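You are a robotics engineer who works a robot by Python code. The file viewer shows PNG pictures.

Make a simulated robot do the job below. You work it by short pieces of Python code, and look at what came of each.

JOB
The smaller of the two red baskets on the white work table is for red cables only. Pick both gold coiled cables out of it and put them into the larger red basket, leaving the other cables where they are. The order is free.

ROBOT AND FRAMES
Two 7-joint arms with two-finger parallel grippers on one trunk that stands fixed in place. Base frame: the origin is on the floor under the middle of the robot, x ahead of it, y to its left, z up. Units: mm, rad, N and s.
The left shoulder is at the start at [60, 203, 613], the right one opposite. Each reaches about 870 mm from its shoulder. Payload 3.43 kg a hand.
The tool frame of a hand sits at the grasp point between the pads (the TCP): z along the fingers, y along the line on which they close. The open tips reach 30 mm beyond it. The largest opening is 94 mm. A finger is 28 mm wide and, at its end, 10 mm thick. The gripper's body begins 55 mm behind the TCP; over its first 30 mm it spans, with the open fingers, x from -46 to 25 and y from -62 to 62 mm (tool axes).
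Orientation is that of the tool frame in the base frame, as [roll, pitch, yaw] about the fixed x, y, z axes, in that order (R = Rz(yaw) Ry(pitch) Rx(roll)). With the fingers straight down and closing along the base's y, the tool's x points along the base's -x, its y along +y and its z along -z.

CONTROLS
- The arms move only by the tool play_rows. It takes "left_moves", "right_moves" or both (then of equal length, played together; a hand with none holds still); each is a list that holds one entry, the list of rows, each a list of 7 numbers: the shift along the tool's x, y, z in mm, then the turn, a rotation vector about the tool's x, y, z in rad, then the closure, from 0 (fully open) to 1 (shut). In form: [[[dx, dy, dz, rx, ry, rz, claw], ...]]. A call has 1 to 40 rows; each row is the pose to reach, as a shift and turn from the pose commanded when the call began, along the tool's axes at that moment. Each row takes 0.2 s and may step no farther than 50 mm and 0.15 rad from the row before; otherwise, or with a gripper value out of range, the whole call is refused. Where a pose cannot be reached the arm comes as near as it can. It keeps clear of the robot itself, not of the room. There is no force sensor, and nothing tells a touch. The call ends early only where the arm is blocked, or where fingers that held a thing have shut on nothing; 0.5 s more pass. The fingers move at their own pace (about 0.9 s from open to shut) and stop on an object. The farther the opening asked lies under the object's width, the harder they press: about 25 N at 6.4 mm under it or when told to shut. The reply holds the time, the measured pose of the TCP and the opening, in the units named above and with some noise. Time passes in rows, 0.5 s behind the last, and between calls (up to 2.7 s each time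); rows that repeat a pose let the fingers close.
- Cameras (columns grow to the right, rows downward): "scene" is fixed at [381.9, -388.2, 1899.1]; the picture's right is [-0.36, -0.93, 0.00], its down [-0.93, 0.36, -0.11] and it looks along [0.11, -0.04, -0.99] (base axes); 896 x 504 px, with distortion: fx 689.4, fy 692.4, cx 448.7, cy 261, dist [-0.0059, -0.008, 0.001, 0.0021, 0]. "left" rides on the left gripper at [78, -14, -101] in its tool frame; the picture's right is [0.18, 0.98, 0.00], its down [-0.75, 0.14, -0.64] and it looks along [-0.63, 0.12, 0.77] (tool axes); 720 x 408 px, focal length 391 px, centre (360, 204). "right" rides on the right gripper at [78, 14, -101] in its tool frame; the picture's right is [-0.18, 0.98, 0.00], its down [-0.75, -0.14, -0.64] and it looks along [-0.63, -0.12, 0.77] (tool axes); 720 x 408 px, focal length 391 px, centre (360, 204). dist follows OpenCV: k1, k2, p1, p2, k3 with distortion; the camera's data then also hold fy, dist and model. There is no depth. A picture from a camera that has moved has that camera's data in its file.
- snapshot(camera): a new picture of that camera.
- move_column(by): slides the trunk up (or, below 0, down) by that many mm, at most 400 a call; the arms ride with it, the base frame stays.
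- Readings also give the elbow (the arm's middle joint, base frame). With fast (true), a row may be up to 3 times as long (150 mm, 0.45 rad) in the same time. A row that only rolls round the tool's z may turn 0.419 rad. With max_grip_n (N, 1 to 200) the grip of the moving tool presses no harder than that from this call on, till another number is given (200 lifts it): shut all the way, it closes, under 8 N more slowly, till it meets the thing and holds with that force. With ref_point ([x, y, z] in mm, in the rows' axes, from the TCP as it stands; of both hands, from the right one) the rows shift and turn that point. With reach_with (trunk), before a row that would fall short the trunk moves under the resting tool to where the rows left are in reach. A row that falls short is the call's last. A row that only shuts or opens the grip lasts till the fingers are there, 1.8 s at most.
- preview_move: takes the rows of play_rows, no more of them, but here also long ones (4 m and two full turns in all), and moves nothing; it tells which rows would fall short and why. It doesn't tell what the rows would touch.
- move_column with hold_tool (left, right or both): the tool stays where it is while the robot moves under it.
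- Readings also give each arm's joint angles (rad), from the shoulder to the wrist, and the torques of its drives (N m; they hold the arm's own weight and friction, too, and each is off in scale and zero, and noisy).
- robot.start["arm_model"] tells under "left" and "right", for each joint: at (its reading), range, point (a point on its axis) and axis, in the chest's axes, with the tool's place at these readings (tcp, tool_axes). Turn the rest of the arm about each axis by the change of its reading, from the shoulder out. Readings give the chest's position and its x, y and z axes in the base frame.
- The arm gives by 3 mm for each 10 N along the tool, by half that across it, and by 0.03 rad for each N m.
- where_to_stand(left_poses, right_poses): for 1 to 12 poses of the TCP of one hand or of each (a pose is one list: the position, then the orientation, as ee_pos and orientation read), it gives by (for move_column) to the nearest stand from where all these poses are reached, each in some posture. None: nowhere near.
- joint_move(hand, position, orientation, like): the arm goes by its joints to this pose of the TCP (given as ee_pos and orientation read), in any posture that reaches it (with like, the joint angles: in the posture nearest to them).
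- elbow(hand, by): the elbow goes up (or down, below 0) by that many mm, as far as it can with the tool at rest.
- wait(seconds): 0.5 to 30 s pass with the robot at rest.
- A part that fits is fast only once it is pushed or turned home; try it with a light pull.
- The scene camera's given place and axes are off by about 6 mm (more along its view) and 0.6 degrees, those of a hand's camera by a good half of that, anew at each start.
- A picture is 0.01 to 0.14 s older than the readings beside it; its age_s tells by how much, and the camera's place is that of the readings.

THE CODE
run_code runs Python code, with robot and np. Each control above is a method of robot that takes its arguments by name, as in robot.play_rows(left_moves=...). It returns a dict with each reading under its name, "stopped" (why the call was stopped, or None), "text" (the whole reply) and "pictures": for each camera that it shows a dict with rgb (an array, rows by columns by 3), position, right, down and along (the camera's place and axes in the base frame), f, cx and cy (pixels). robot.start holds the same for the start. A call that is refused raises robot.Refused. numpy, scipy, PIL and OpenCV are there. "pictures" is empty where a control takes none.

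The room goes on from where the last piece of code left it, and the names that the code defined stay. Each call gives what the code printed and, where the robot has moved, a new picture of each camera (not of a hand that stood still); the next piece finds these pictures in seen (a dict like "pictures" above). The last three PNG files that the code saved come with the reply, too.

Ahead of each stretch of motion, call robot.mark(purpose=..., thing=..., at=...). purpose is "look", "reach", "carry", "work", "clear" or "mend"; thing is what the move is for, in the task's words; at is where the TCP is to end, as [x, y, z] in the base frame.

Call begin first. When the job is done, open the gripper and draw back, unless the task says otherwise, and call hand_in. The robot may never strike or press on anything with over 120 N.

Request:
begin()

```text
The code runs in /workdir/runs/start0.
t: 0.0
left_ee_pos: [423.9, 202.3, 856.7]
left_orientation: [3.141, 0.0, 3.141]
left_grip_width: 94.2
left_joint angles: [-0.353, 0.152, 0.059, 1.251, -0.344, 1.866, 0.332]
left_joint torques: [-3.35, -8.36, 2.47, -5.22, 0.05, 0.02, 0.14]
left_elbow: [143.5, 289.0, 938.2]
right_ee_pos: [321.4, -203.2, 856.9]
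right_orientation: [-3.14, -0.001, -3.14]
right_grip_width: 94.2
right_joint angles: [-0.161, -0.136, 0.319, 1.567, -0.279, 1.857, 0.415]
right_joint torques: [-2.16, -4.42, 2.37, -6.14, 0.07, -0.02, -0.02]
right_elbow: [47.0, -309.7, 942.0]
trunk travel left (down, up): [-168.0, 82.0]
chest position: [0.8, 0.3, 611.7]
chest axes: [[1.0, 0.0, -0.0015], [0.0, 1.0, 0.0001], [0.0015, -0.0001, 1.0]]
at 0 s; pictures: scene, right, left
```

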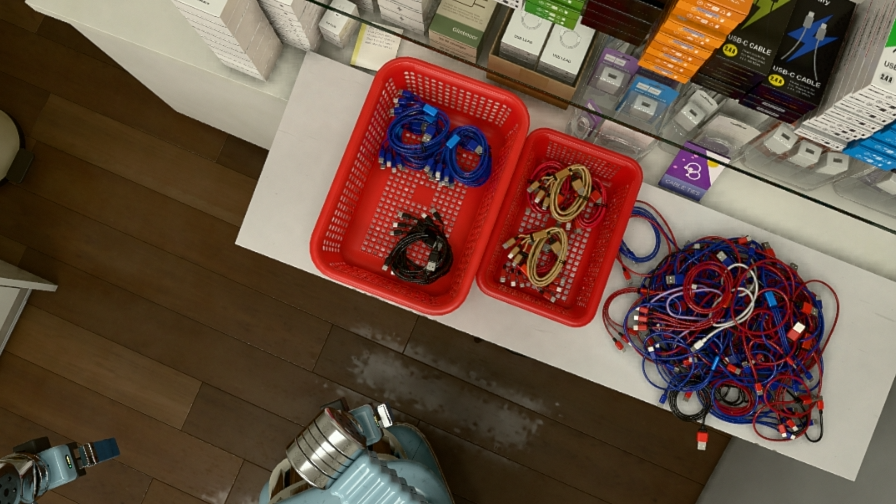

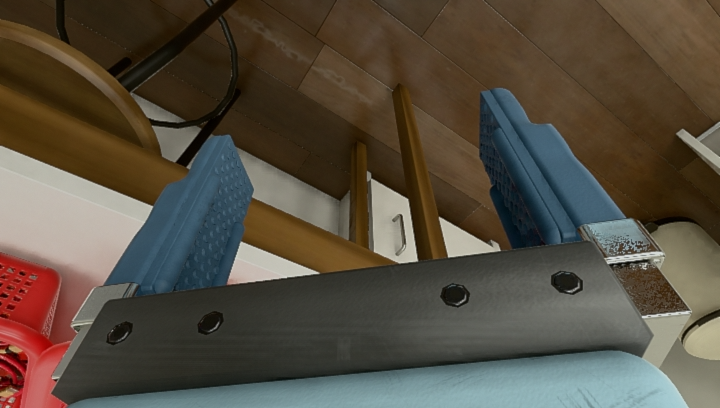

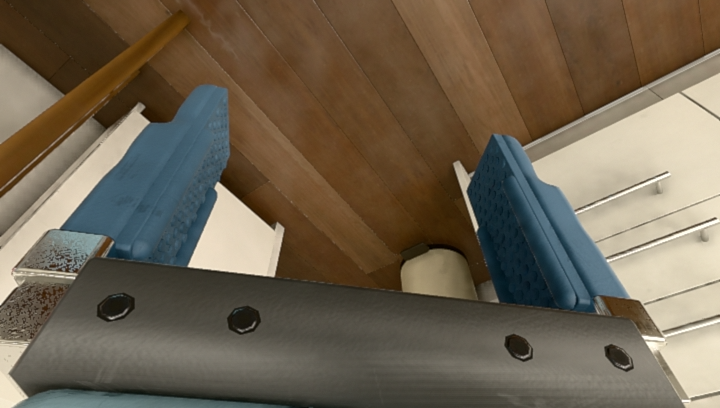

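```python
from PIL import Image
import cv2
s=robot.start
print(s.keys())
for k,v in s['pictures'].items():
    print(k,{a:b for a,b in v.items() if a!='rgb'})
print(s['arm_model'])
def crop(p,box,name,sc=4):
    im=Image.fromarray(p['rgb']).crop(box)
    im=im.resize((im.width*sc,im.height*sc),Image.LANCZOS); im.save(name)
crop(s['pictures']['scene'],(465,115,655,335),'small.png',5)
crop(s['pictures']['scene'],(295,45,545,325),'large.png',4)
```

```text
dict_keys(['stopped', 'text', 't', 'left_ee_pos', 'left_orientation', 'left_grip_width', 'left_joint angles', 'left_joint torques', 'left_elbow', 'right_ee_pos', 'right_orientation', 'right_grip_width', 'right_joint angles', 'right_joint torques', 'right_elbow', 'trunk travel left (down, up)', 'chest position', 'chest axes', 'pictures', 'arm_model'])
scene {'position': array([ 381.9, -388.2, 1899.1]), 'right': array([-0.3608, -0.9327,  0.    ]), 'down': array([-0.9266,  0.3584, -0.114 ]), 'along': array([ 0.1063, -0.0411, -0.9935]), 'f': 689.4, 'cx': 448.7, 'cy': 261.0, 'fy': 692.4, 'dist': array([-0.0059, -0.008 ,  0.001 ,  0.0021,  0.    ]), 'model': 'radial', 'age_s': 0.105}
right {'position': array([ 243.4, -188. ,  958.8]), 'right': array([ 1.845e-01,  9.828e-01, -8.000e-04]), 'down': array([ 0.7543, -0.1411,  0.6412]), 'along': array([ 0.6301, -0.1189, -0.7674]), 'f': 391.4, 'cx': 360.0, 'cy': 204.0, 'age_s': 0.045}
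left {'position': array([348.8, 188.2, 957.7]), 'right': array([-1.835e-01,  9.830e-01, -1.000e-04]), 'down': array([0.7546, 0.1409, 0.6409]), 'along': array([ 0.6301,  0.1175, -0.7676]), 'f': 391.4, 'cx': 360.0, 'cy': 204.0, 'age_s': 0.025}
{'left': {'at': [-0.35308, 0.15254, 0.05847, 1.25175, -0.34418, 1.86506, 0.33179], 'range': [[-2.25147, 2.25147], [-1.46608, 2.05949], [-2.56563, 2.56563], [0.03491, 2.56563], [-2.86234, 2.86234], [-2.00713, 2.00713], [-3.00197, 3.00197]], 'point': [[59.3, 147.3, -150.9], [59.0, 202.9, 1.1], [73.6, 232.7, 98.6], [140.5, 286.8, 325.9], [226.7, 270.1, 388.3], [421.5, 202.9, 451.2], [421.6, 202.9, 381.2]], 'axis': [[-0.0015, 0.343, 0.9394], [0.3463, 0.8814, -0.3213], [-0.1411, -0.2896, -0.9467], [0.4, 0.858, -0.3221], [-0.9042, 0.3119, -0.2919], [0.3259, 0.9454, 0.0007], [-0.0021, 0.0, 1.0]], 'slides': [False, False, False, False, False, False, False], 'tcp': [421.9, 202.9, 246.2], 'tool_axes': [[-1.0, 0.0001, -0.0021], [0.0001, 1.0, 0.0], [0.0021, 0.0, -1.0]]}, 'right': {'at': [-0.16092, -0.13596, 0.3194, 1.56661, -0.27925, 1.85703, 0.41521], 'range': [[-2.25147, 2.25147], [-1.46608, 2.05949], [-2.56563, 2.56563], [0.03491, 2.56563], [-2.86234, 2.86234], [-2.00713, 2.00713], [-3.00197, 3.00197]], 'point': [[59.3, -147.3, -150.9], [59.0, -202.8, 1.2], [45.1, -239.8, 96.2], [44.7, -312.2, 328.2], [128.6, -286.1, 390.7], [317.5, -202.8, 451.9], [317.7, -202.8, 381.9]], 'axis': [[0.0015, 0.3428, -0.9394], [-0.1607, 0.9273, 0.3382], [-0.1352, -0.3601, 0.9231], [-0.4595, 0.8482, 0.2635], [0.8773, 0.387, 0.2841], [-0.4034, 0.915, -0.0008], [0.002, 0.0, -1.0]], 'slides': [False, False, False, False, False, False, False], 'tcp': [318.0, -202.8, 246.9], 'tool_axes': [[-1.0, 0.0, -0.002], [0.0, 1.0, 0.0], [0.002, 0.0, -1.0]]}}
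at 0 s; pictures: small.png, large.png
```

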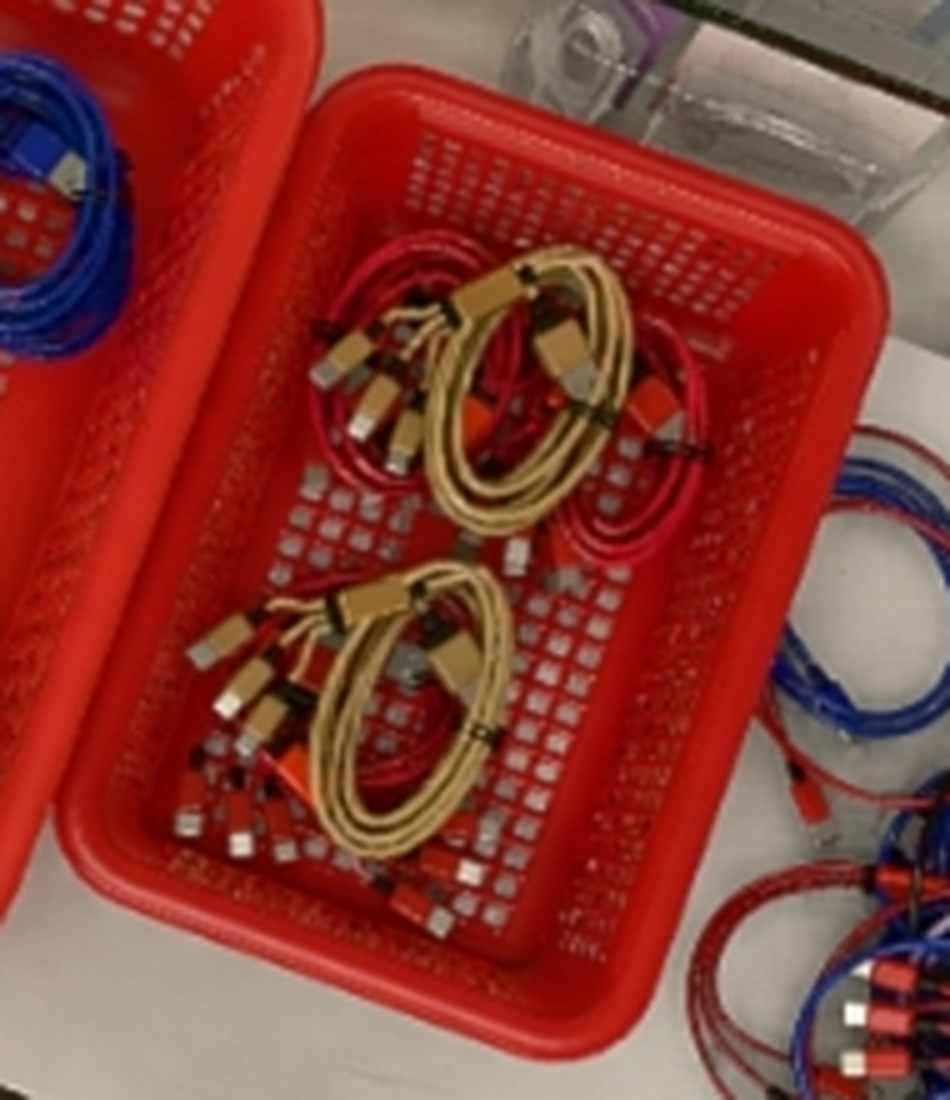

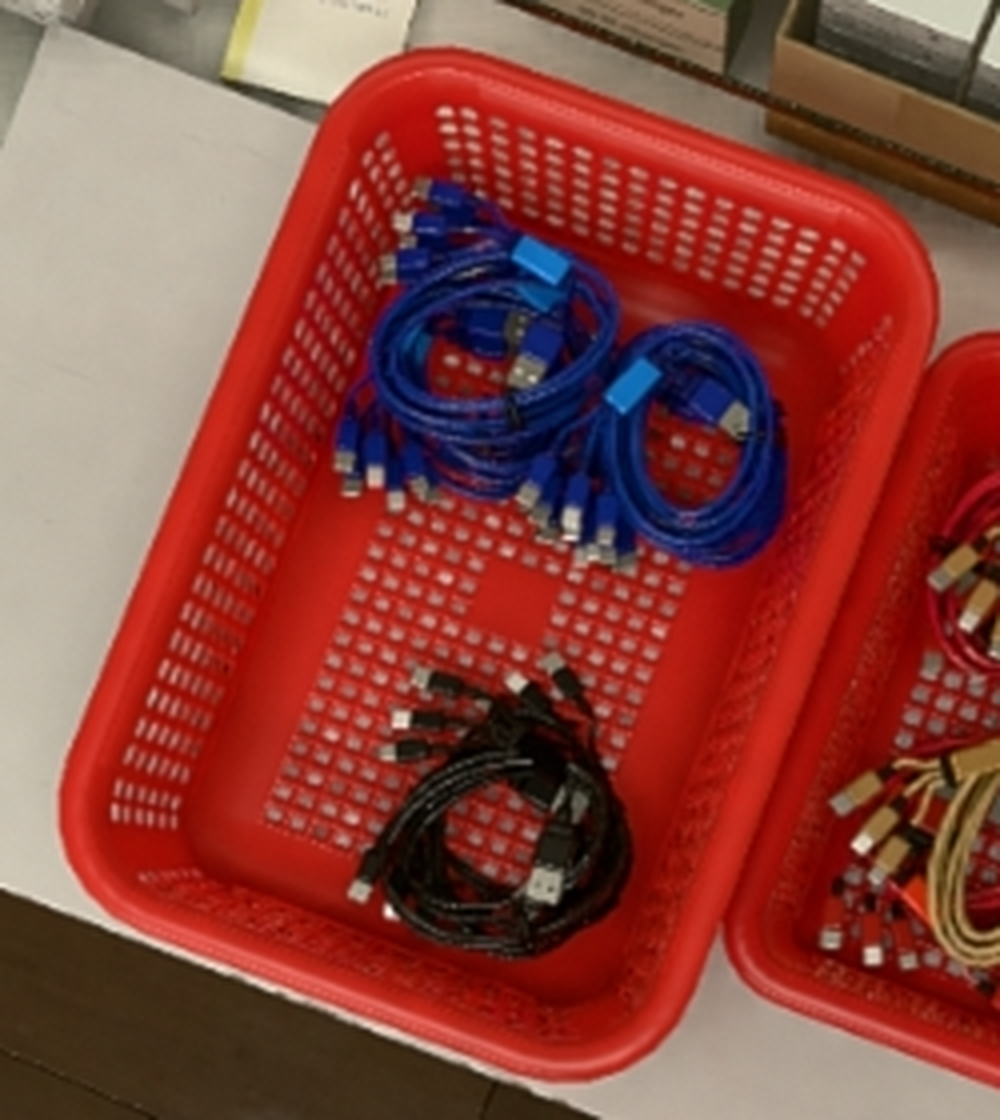

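```python
from scipy.spatial.transform import Rotation as Rot
def ray(p,u,v):
    K=np.array([[p['f'],0,p['cx']],[0,p.get('fy',p['f']),p['cy']],[0,0,1]])
    d=np.array(p.get('dist',np.zeros(5)),float)
    x,y=cv2.undistortPoints(np.array([[[u,v]]],float),K,d)[0,0]
    r=x*np.array(p['right'])+y*np.array(p['down'])+np.array(p['along'])
    return np.array(p['position'],float),r/np.linalg.norm(r)
def atz(p,u,v,z):
    o,r=ray(p,u,v); return o+r*(z-o[2])/r[2]
def proj(p,X):
    X=np.atleast_2d(np.array(X,float))-p['position']
    c=np.stack([X@p['right'],X@p['down'],X@p['along']],1)
    K=np.array([[p['f'],0,p['cx']],[0,p.get('fy',p['f']),p['cy']],[0,0,1]])
    return cv2.projectPoints(c,np.zeros(3),np.zeros(3),K,np.array(p.get('dist',np.zeros(5)),float))[0][:,0]
def tri(*obs):
    A=np.zeros((3,3));b=np.zeros(3);rs=[]
    for p,u,v in obs:
        o,r=ray(p,u,v);M=np.eye(3)-np.outer(r,r);A+=M;b+=M@o;rs.append((o,M))
    X=np.linalg.solve(A,b)
    return X.round(1),[round(float(np.linalg.norm(M@(X-o))),1) for o,M in rs]
S0=s['pictures']['scene'];R0=s['pictures']['right'];L0=s['pictures']['left']
crop(R0,(0,130,360,408),'r0.png',3)
crop(S0,(200,200,520,504),'s0.png',3)
for z in (650,700,750,800):
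    print(z,[atz(S0,u,v,z).round() for u,v in [(236,243),(855,478),(308,52),(548,257),(571,193)]])
    print('   R',[atz(R0,u,v,z).round() for u,v in [(0,161),(150,206),(318,272)]])
```

```text
650 [array([687., -88., 650.]), array([ -99., -969.,  650.]), array([ 982., -334.,  650.]), array([ 457., -611.,  650.]), array([ 551., -695.,  650.])]
   R [array([ 383., -560.,  650.]), array([ 460., -450.,  650.]), array([ 592., -305.,  650.])]
700 [array([ 675., -100.,  700.]), array([ -80., -945.,  700.]), array([ 958., -336.,  700.]), array([ 454., -602.,  700.]), array([ 545., -683.,  700.])]
   R [array([ 360., -499.,  700.]), array([ 425., -407.,  700.]), array([ 536., -286.,  700.])]
750 [array([ 663., -112.,  750.]), array([ -61., -922.,  750.]), array([ 934., -338.,  750.]), array([ 451., -594.,  750.]), array([ 538., -671.,  750.])]
   R [array([ 338., -439.,  750.]), array([ 390., -365.,  750.]), array([ 479., -267.,  750.])]
800 [array([ 651., -124.,  800.]), array([ -42., -899.,  800.]), array([ 910., -341.,  800.]), array([ 448., -585.,  800.]), array([ 531., -659.,  800.])]
   R [array([ 315., -379.,  800.]), array([ 355., -323.,  800.]), array([ 423., -248.,  800.])]
at 0 s; pictures: r0.png, s0.png
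```

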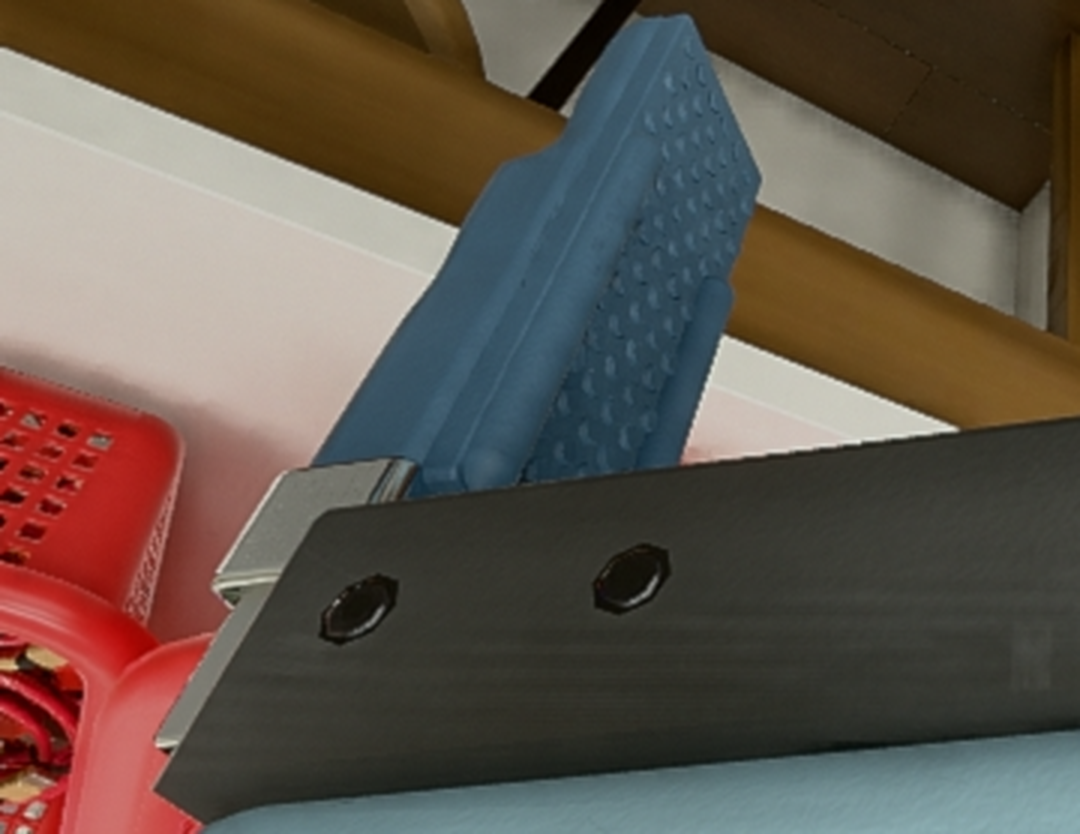

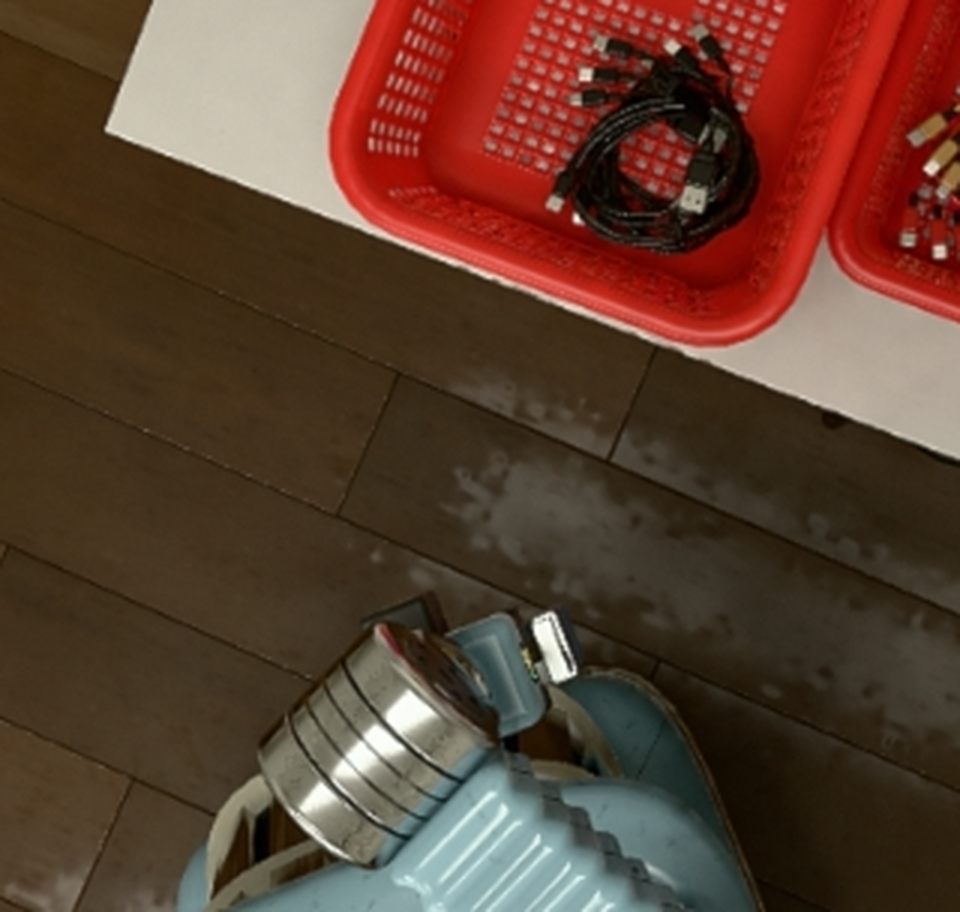

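```python
for z in (600,625,650,675,700,725,750):
    a=atz(S0,235.3,243.3,z);b=atz(S0,855,478,z)
    d=(b-a)/np.linalg.norm(b-a);n=np.array([-d[1],d[0],0])
    print(z,[round(float((atz(R0,u,v,z)-a)@n),1) for u,v in [(0,166.7),(143.3,220.7),(240,258.3)]],np.linalg.norm(b-a).round(), d.round(3))
print(tri((S0,476,278),(R0,53,344)))
```

```text
600 [152.1, 154.0, 157.8] 1229.0 [-0.666 -0.746  0.   ]
625 [123.6, 125.4, 128.9] 1205.0 [-0.666 -0.746  0.   ]
650 [95.1, 96.7, 100.0] 1182.0 [-0.666 -0.746  0.   ]
675 [66.6, 68.1, 71.1] 1158.0 [-0.666 -0.746  0.   ]
700 [38.1, 39.5, 42.2] 1134.0 [-0.666 -0.746  0.   ]
725 [9.5, 10.8, 13.3] 1111.0 [-0.666 -0.746  0.   ]
750 [-19.0, -17.8, -15.6] 1087.0 [-0.666 -0.746  0.   ]
(array([ 460.3, -462.6,  802.8]), [2.8, 2.8])
at 0 s; pictures: none, as the robot has not moved
```

```python
ims=[robot.snapshot(camera='scene')['pictures']['scene']['rgb'].astype(float) for i in range(6)]
Sm=dict(S0);Sm['rgb']=np.mean(ims,0).astype(np.uint8)
def ortho(p,z,xr,yr,name,res=0.3,grid=20):
    # image up = +x, right = -y
    xs=np.arange(xr[1],xr[0],-res);ys=np.arange(yr[1],yr[0],-res)
    X,Y=np.meshgrid(xs,ys,indexing='ij')
    P=np.stack([X,Y,np.full_like(X,z)],-1).reshape(-1,3)-p['position']
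    c=np.stack([P@p['right'],P@p['down'],P@p['along']],1);x=c[:,0]/c[:,2];y=c[:,1]/c[:,2]
    k1,k2,p1,p2,k3=p.get('dist',np.zeros(5));r2=x*x+y*y;g=1+k1*r2+k2*r2*r2
    u=(x*g+2*p1*x*y+p2*(r2+2*x*x))*p['f']+p['cx'];v=(y*g+p1*(r2+2*y*y)+2*p2*x*y)*p.get('fy',p['f'])+p['cy']
    im=cv2.remap(p['rgb'],u.reshape(X.shape).astype(np.float32),v.reshape(X.shape).astype(np.float32),cv2.INTER_CUBIC)
    o=im.copy()
    for gx in range(int(np.ceil(xr[0]/grid))*grid,int(xr[1]),grid):
        r=int((xr[1]-gx)/res);cv2.line(o,(0,r),(im.shape[1],r),(0,255,255),1)
    for gy in range(int(np.ceil(yr[0]/grid))*grid,int(yr[1]),grid):
        cc=int((yr[1]-gy)/res);cv2.line(o,(cc,0),(cc,im.shape[0]),(0,255,255),1)
    im=cv2.addWeighted(im,.75,o,.25,0)
    for gx in range(int(np.ceil(xr[0]/grid))*grid,int(xr[1]),grid):
        cv2.putText(im,str(gx),(2,int((xr[1]-gx)/res)-2),0,.45,(255,255,0),1)
    for gy in range(int(np.ceil(yr[0]/grid))*grid,int(yr[1]),grid):
        cv2.putText(im,str(gy),(int((yr[1]-gy)/res)-18,12),0,.4,(255,255,0),1)
    if name: Image.fromarray(im).save(name)
    return im
ortho(Sm,765,(340,640),(-780,-460),'o1.png')
ortho(Sm,745,(400,860),(-680,-200),'o2.png',res=.45,grid=40)
crop(Sm,(400,0,896,280),'shelf.png',2)
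```

```text
at 0 s; pictures: o1.png, o2.png, shelf.png
```

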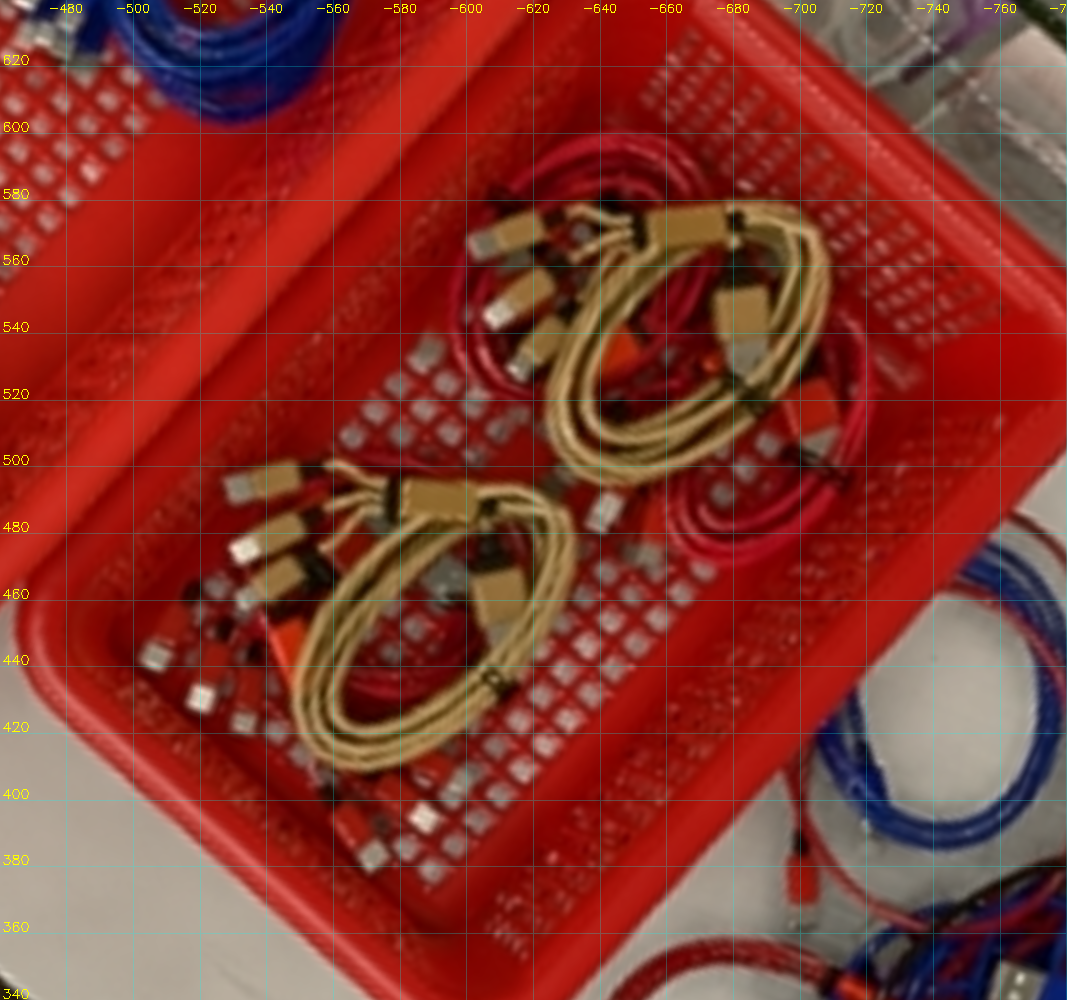

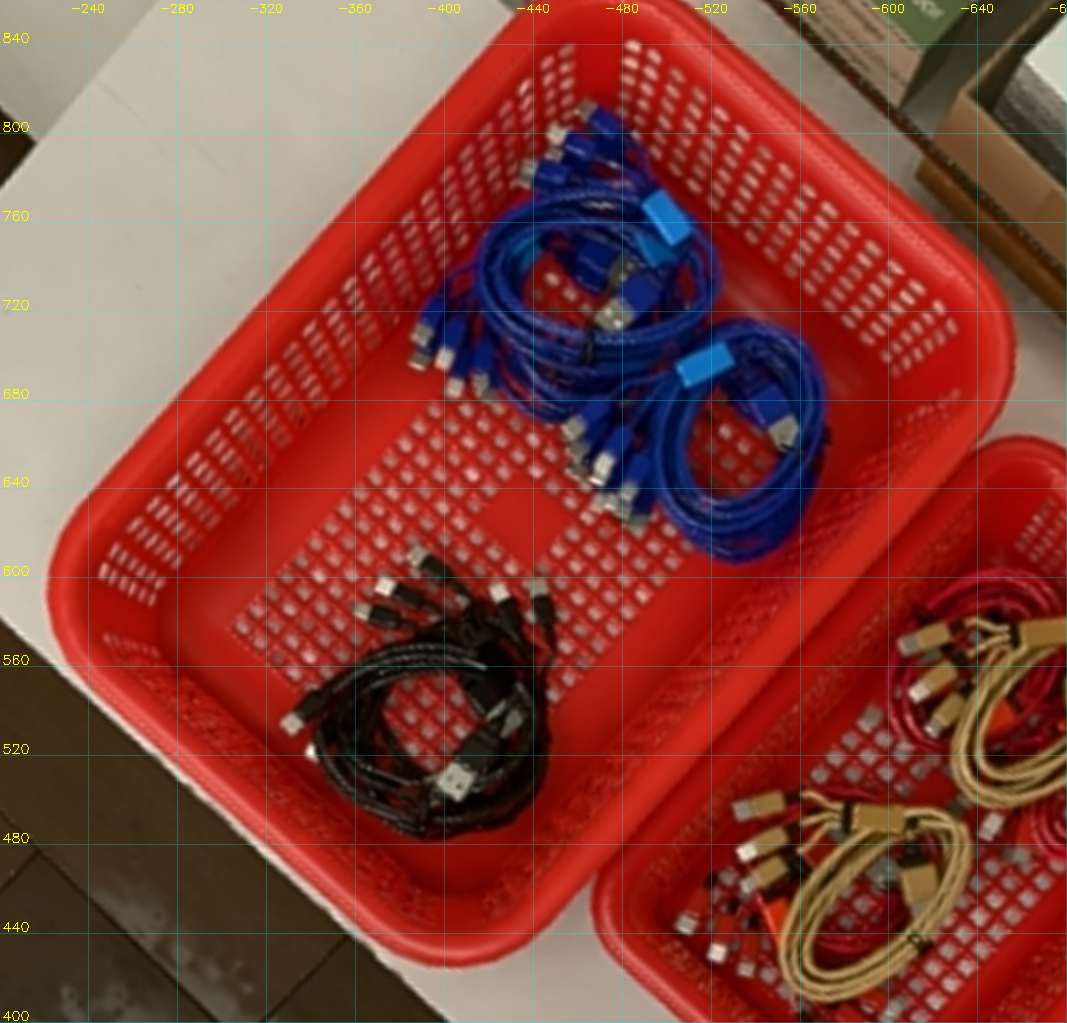

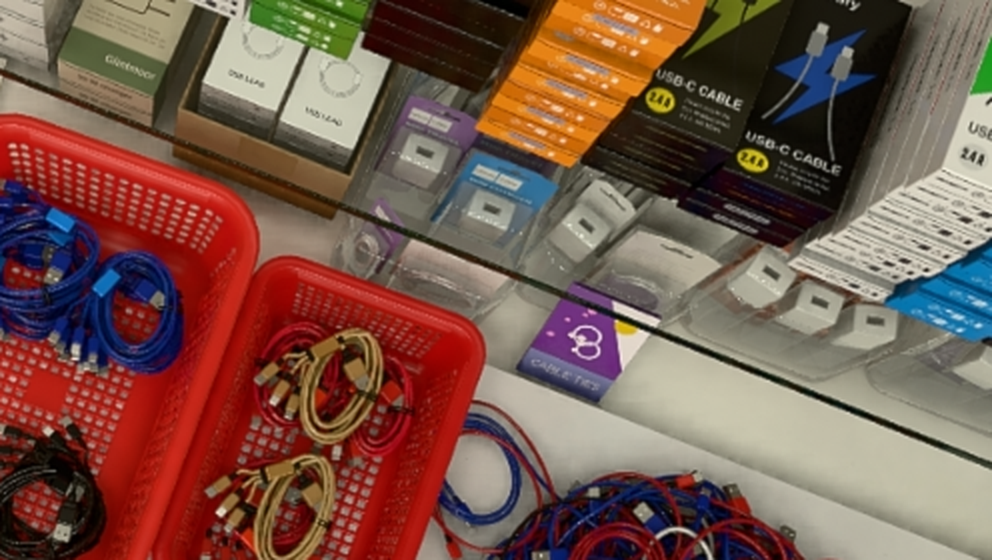

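```python
def Rt(head,tilt=0,side=0):
    # head: direction (deg) opposite to tool x; tilt: fingers lean outward along head
    return Rot.from_euler('z',head,degrees=True)*Rot.from_euler('y',-tilt,degrees=True)*Rot.from_euler('x',side,degrees=True)*Rot.from_matrix(np.diag([-1.,1,-1]))
def pose(p,R): return [float(x) for x in p]+[float(x) for x in R.as_euler('xyz')]
print(Rt(-42,20).as_matrix().round(2))
for nm,p in [('A',(440,-590,780)),('Ah',(430,-580,880)),('B',(520,-660,780)),('Bh',(510,-650,840)),('L1',(600,-350,770)),('L1h',(580,-360,890))]:
    for t in (0,10,15,20,25,30):
        r=robot.where_to_stand(right_poses=[pose(p,Rt(-42,t))])
        print(nm,t,r['text'][:150].replace('\n',' | '))
crop(R0,(90,120,290,310),'f1.png',5)
crop(R0,(450,70,660,280),'f2.png',5)
```

```text
[[-0.7   0.67  0.25]
 [ 0.63  0.74 -0.23]
 [-0.34  0.   -0.94]]
A 0 by: None
A 10 by: 0.0
A 15 by: 0.0
A 20 by: 0.0
A 25 by: 0.0
A 30 by: 0.0
Ah 0 by: None
Ah 10 by: None
Ah 15 by: None
Ah 20 by: None
Ah 25 by: None
Ah 30 by: 0.0
B 0 by: None
B 10 by: None
B 15 by: None
B 20 by: None
B 25 by: None
B 30 by: None
Bh 0 by: None
Bh 10 by: None
Bh 15 by: None
Bh 20 by: None
Bh 25 by: None
Bh 30 by: None
L1 0 by: None
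L1 10 by: None
L1 15 by: 0.0
L1 20 by: 0.0
L1 25 by: 0.0
L1 30 by: 0.0
L1h 0 by: None
L1h 10 by: None
L1h 15 by: None
L1h 20 by: None
L1h 25 by: None
L1h 30 by: None
at 0 s; pictures: scene, f1.png, f2.png
```

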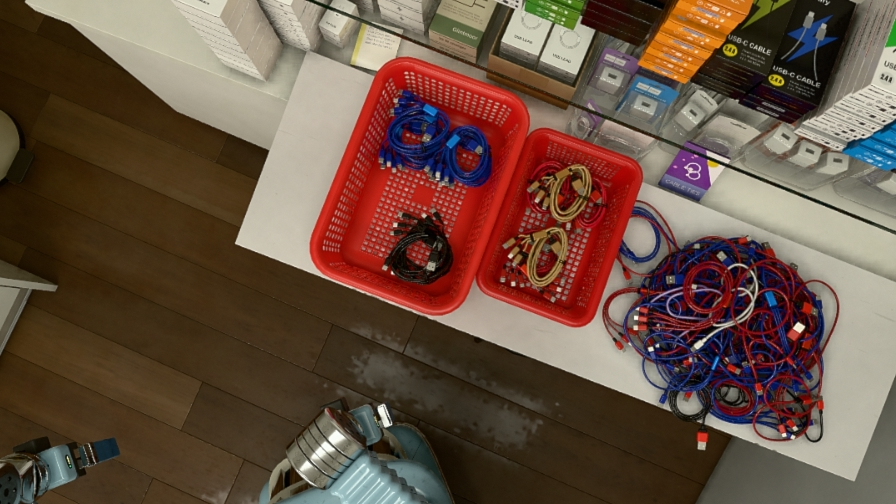

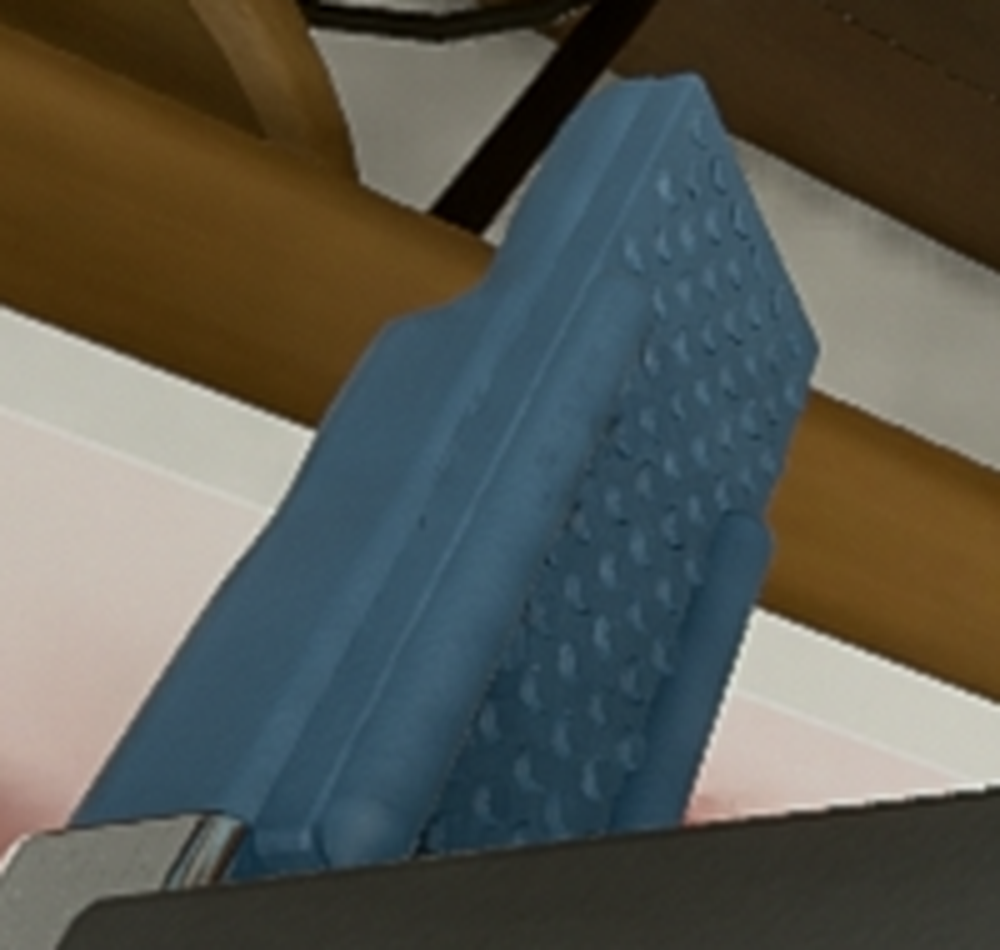

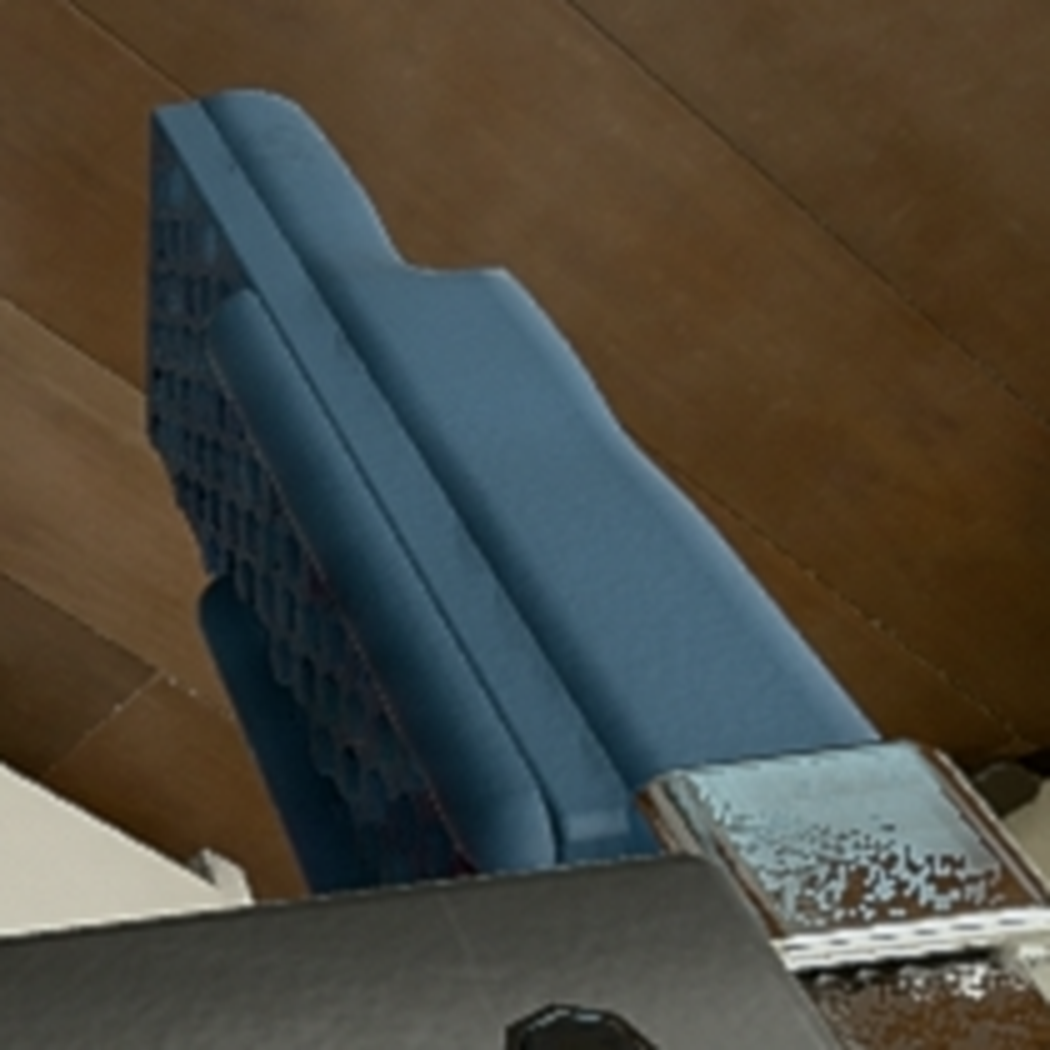

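```python
from scipy.optimize import least_squares
M=s['arm_model']['right'];q0=np.array(M['at']);PT=np.array(M['point']);AX=np.array(M['axis']);AX/=np.linalg.norm(AX,axis=1)[:,None];RG=np.array(M['range'])
CA=np.array(s['chest axes']).T;CP=np.array(s['chest position'])
def fk(q,dz=0,allp=False):
    R=np.eye(3);t=np.zeros(3);pts=[]
    for i in range(7):
        pts.append(CA@(R@PT[i]+t)+CP+[0,0,dz])
        Ri=Rot.from_rotvec(AX[i]*(q[i]-q0[i])).as_matrix()
        t=t+R@(PT[i]-Ri@PT[i]);R=R@Ri
    p=CA@(R@np.array(M['tcp'])+t)+CP+[0,0,dz];RR=CA@R@np.array(M['tool_axes']).T
    return (p,RR,np.array(pts)) if allp else (p,RR)
def ik(p,R,dz,qi=q0,q4min=0.05):
    lo=RG[:,0]+.03;hi=RG[:,1]-.03;lo[3]=q4min
    def f(q):
        a,b=fk(q,dz);return np.r_[a-p,300*(Rot.from_matrix(b)*R.inv()).as_rotvec(),0.3*(q-qi)]
    r=least_squares(f,np.clip(qi,lo+1e-3,hi-1e-3),bounds=(lo,hi))
    return r.x,np.linalg.norm(r.fun[:6])
for q4 in (0.035,.1,.2,.3,.4,.5,.7):
    q=q0.copy();q[3]=q4;P=fk(q,0,True)[2];print(q4,np.linalg.norm(P[5]-P[1]).round(1),end='; ')
print()
for nm,p in [('A',(440,-590,780)),('Ah',(430,-580,880)),('B',(520,-660,780)),('Bh',(510,-650,840)),('L1',(600,-350,770)),('L1h',(580,-360,890)),('L2',(630,-430,770))]:
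    for t in (0,5,10,15,20,25,30):
        q,e=ik(np.array(p),Rt(-42,t),80)
        if e<8: print(nm,t,q.round(2),round(e,1))
```

```text
0.035 661.1; 0.1 662.8; 0.2 664.0; 0.3 663.5; 0.4 661.3; 0.5 657.6; 0.7 645.1; 
A 0 [ 0.59  0.38 -0.03  0.98 -0.27  1.57  0.09] 0.0
A 5 [ 0.56  0.31 -0.07  1.1  -0.27  1.44  0.1 ] 0.0
A 10 [ 0.53  0.24 -0.1   1.21 -0.28  1.31  0.11] 0.0
A 15 [ 0.5   0.19 -0.13  1.32 -0.3   1.18  0.13] 0.0
A 20 [ 0.46  0.13 -0.16  1.41 -0.32  1.05  0.16] 0.0
A 25 [ 0.43  0.09 -0.18  1.51 -0.36  0.92  0.19] 0.0
A 30 [ 0.41  0.04 -0.2   1.59 -0.41  0.8   0.23] 0.0
Ah 0 [ 0.56  0.48  0.07  0.48 -0.37  1.98  0.05] 0.0
Ah 5 [ 0.53  0.35  0.    0.72 -0.32  1.79  0.08] 0.0
Ah 10 [ 0.49  0.26 -0.05  0.88 -0.31  1.63  0.1 ] 0.0
Ah 15 [ 0.45  0.18 -0.09  1.02 -0.32  1.49  0.11] 0.0
Ah 20 [ 0.41  0.12 -0.12  1.14 -0.34  1.35  0.14] 0.0
Ah 25 [ 0.37  0.06 -0.15  1.25 -0.36  1.22  0.17] 0.0
Ah 30 [ 0.33 -0.   -0.18  1.35 -0.41  1.1   0.2 ] 0.0
B 15 [ 0.64  0.69  0.1   0.42 -0.38  1.55  0.03] 0.0
B 20 [ 0.64  0.54  0.05  0.73 -0.34  1.31  0.07] 0.0
B 25 [ 0.62  0.45  0.01  0.91 -0.33  1.14  0.1 ] 0.0
B 30 [ 0.6   0.39 -0.03  1.05 -0.33  0.97  0.12] 0.0
Bh 20 [ 0.6   0.58  0.09  0.47 -0.38  1.54  0.04] 0.0
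Bh 25 [ 0.59  0.44  0.03  0.74 -0.34  1.31  0.08] 0.0
Bh 30 [ 0.57  0.36 -0.02  0.92 -0.34  1.14  0.1 ] 0.0
L1 0 [ 0.11  0.62  0.07  0.89 -0.39  1.61  0.66] 0.0
L1 5 [ 0.09  0.55  0.06  1.01 -0.44  1.49  0.7 ] 0.0
L1 10 [ 0.07  0.5   0.05  1.12 -0.49  1.38  0.74] 0.0
L1 15 [ 0.05  0.45  0.04  1.23 -0.56  1.28  0.8 ] 0.0
L1 20 [ 0.03  0.41  0.03  1.32 -0.63  1.19  0.86] 0.0
L1 25 [ 0.01  0.37  0.03  1.41 -0.72  1.1   0.94] 0.0
L1 30 [-0.01  0.34  0.03  1.49 -0.82  1.03  1.03] 0.0
L1h 5 [-0.02  0.7  -0.08  0.35 -0.39  1.98  0.51] 0.0
L1h 10 [ 0.    0.55  0.07  0.65 -0.52  1.79  0.61] 0.0
L1h 15 [-0.01  0.47  0.06  0.82 -0.56  1.65  0.66] 0.0
L1h 20 [-0.03  0.4   0.06  0.96 -0.62  1.53  0.71] 0.0
L1h 25 [-0.04  0.34  0.07  1.08 -0.68  1.43  0.77] 0.0
L1h 30 [-0.05  0.29  0.08  1.19 -0.76  1.33  0.84] 0.0
L2 5 [ 0.21  0.82  0.08  0.44 -0.46  1.73  0.46] 0.0
L2 10 [ 0.19  0.69  0.05  0.71 -0.47  1.53  0.52] 0.0
L2 15 [ 0.18  0.6   0.03  0.88 -0.51  1.38  0.57] 0.0
L2 20 [ 0.16  0.54  0.01  1.02 -0.56  1.24  0.63] 0.0
L2 25 [ 0.13  0.48 -0.    1.14 -0.62  1.12  0.7 ] 0.0
L2 30 [ 0.11  0.44 -0.02  1.25 -0.71  1.01  0.78] 0.0
at 0 s; pictures: none, as the robot has not moved
```

```python
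from scipy.interpolate import PchipInterpolator, BSpline
cur={'p':np.array(s['right_ee_pos']),'R':Rot.from_euler('xyz',s['right_orientation']),'c':0.0}
def claw(w): return float(np.clip(1-w/94.,0,1))
def mkrows(wps,vmax=40,wmax=.12,nmin=3):
    # wps: (p,R,claw) control points of a smooth curve; ends at the last
    P=[np.r_[cur['p'],0,0,0,cur['c']]]+[np.r_[np.array(p,float),(cur['R'].inv()*R).as_rotvec(),c] for p,R,c in wps]
    P=np.array(P);n=len(P);k=min(2,n-1)
    kn=np.r_[[0]*k,np.linspace(0,1,n-k+1),[1]*k]
    D=BSpline(kn,P,k)(np.linspace(0,1,600))
    dl=np.maximum(np.linalg.norm(np.diff(D[:,:3],axis=0),axis=1)/vmax,np.linalg.norm(np.diff(D[:,3:6],axis=0),axis=1)/wmax)+1e-9
    L=np.r_[0,np.cumsum(dl)]
    N=max(nmin,int(np.ceil(L[-1]+2)))
    w=np.minimum(1,np.minimum(np.arange(1,N+1),np.arange(N,0,-1))/3.);sN=np.cumsum(w)/w.sum()*L[-1]
    W=np.stack([np.interp(sN,L,D[:,j]) for j in range(7)],1)
    rows=[[float(x) for x in np.r_[cur['R'].inv().apply(w[:3]-cur['p']),w[3:6],np.clip(w[6],0,1)]] for w in W]
    return rows,W
def show(r):
    print({k:r[k] for k in ('stopped','t','right_ee_pos','right_orientation','right_grip_width','right_joint angles','right_joint torques','right_elbow','chest position') if k in r})
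def go(wps,vmax=40,wmax=.12,nmin=3,extra=(),**kw):
    rows,W=mkrows(wps,vmax,wmax,nmin)
    for c in extra: rows.append(rows[-1][:6]+[c])
    r=robot.play_rows(right_moves=[rows],**kw)
    cur.update(p=np.array(wps[-1][0],float),R=wps[-1][1],c=rows[-1][6]);show(r);return r
def prev(wps,**k):
    rows,W=mkrows(wps,**k);t=robot.preview_move(right_moves=[rows])['text'];print(len(rows),t);return t
H1=[412,-560,885]
robot.mark(purpose='reach',thing='near gold coiled cable in the smaller red basket',at=H1)
r=robot.move_column(by=80);show(r)
cur['p']=np.array(r['right_ee_pos'])
t=prev([(H1,Rt(-41,8),claw(74))])
```

```text
{'stopped': None, 't': 1.5, 'right_ee_pos': [320.5, -202.6, 935.7], 'right_orientation': [-3.14, -0.001, -3.14], 'right_grip_width': 94.2, 'right_joint angles': [-0.164, -0.136, 0.316, 1.569, -0.279, 1.855, 0.417], 'right_joint torques': [-2.35, -4.03, 2.66, -6.28, 0.03, 0.06, -0.01], 'right_elbow': [47.1, -309.7, 1021.6], 'chest position': [-0.2, -0.9, 692.2]}
12 every row is in reach
at 2 s; pictures: scene, right, left
```

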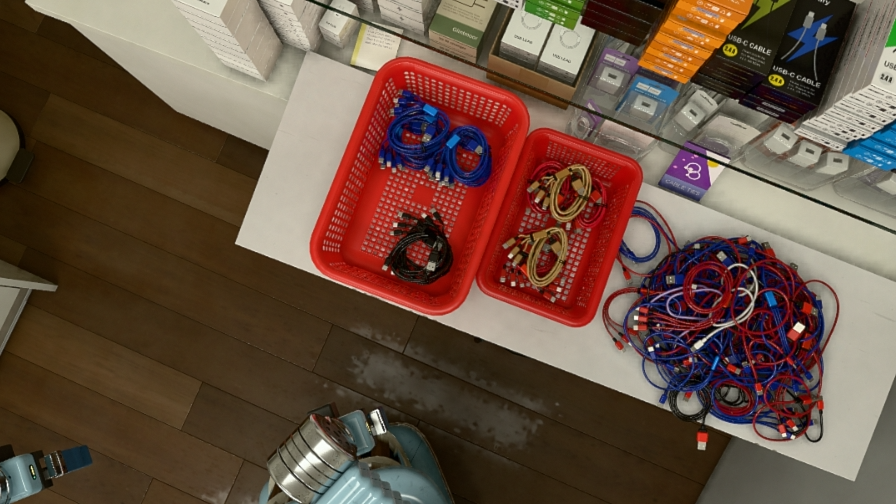

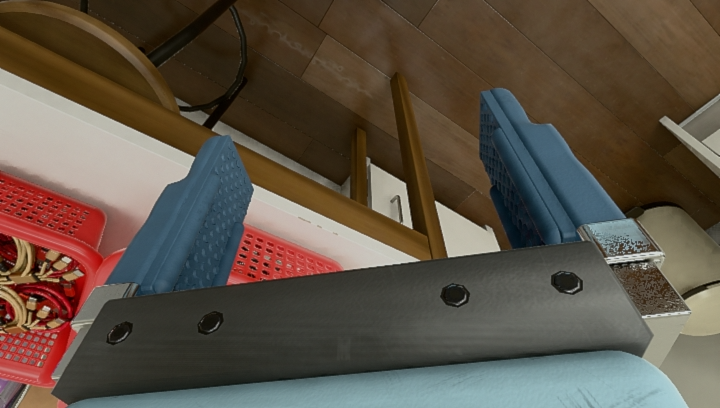

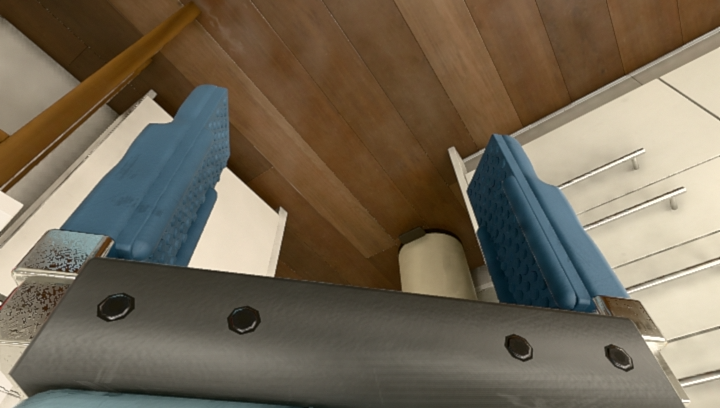

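```python
R1=seen['right']
r=go([(H1,Rt(-41,8),claw(74))])
def snap(cam,n=4):
    ps=[robot.snapshot(camera=cam)['pictures'][cam] for i in range(n)]
    p=dict(ps[-1]);p['rgb']=np.mean([q['rgb'] for q in ps],0).astype(np.uint8)
    for k in ('position','right','down','along'): p[k]=np.mean([q[k] for q in ps],0)
    return p
R2=snap('right');S2=snap('scene')
print({a:b for a,b in R2.items() if a!='rgb'})
crop(R2,(200,0,520,290),'r2.png',4)
```

```text
{'stopped': None, 't': 5.0, 'right_ee_pos': [411.1, -559.7, 888.5], 'right_orientation': [3.138, 0.137, 2.425], 'right_grip_width': 75.7, 'right_joint angles': [0.323, 0.19, -0.244, 0.969, -0.264, 1.653, 0.075], 'right_joint torques': [-3.59, -12.03, 1.88, -6.63, 0.06, -0.15, -0.03], 'right_elbow': [150.9, -355.0, 992.2], 'chest position': [0.0, -1.4, 692.2]}
{'position': array([ 352.9, -488.9,  978.1]), 'right': array([0.7838, 0.6204, 0.0281]), 'down': array([ 0.4021, -0.5414,  0.7384]), 'along': array([ 0.4733, -0.5675, -0.6738]), 'f': 391.4, 'cx': 360.0, 'cy': 204.0, 'age_s': 0.04}
at 5 s; pictures: scene, right, r2.png
```

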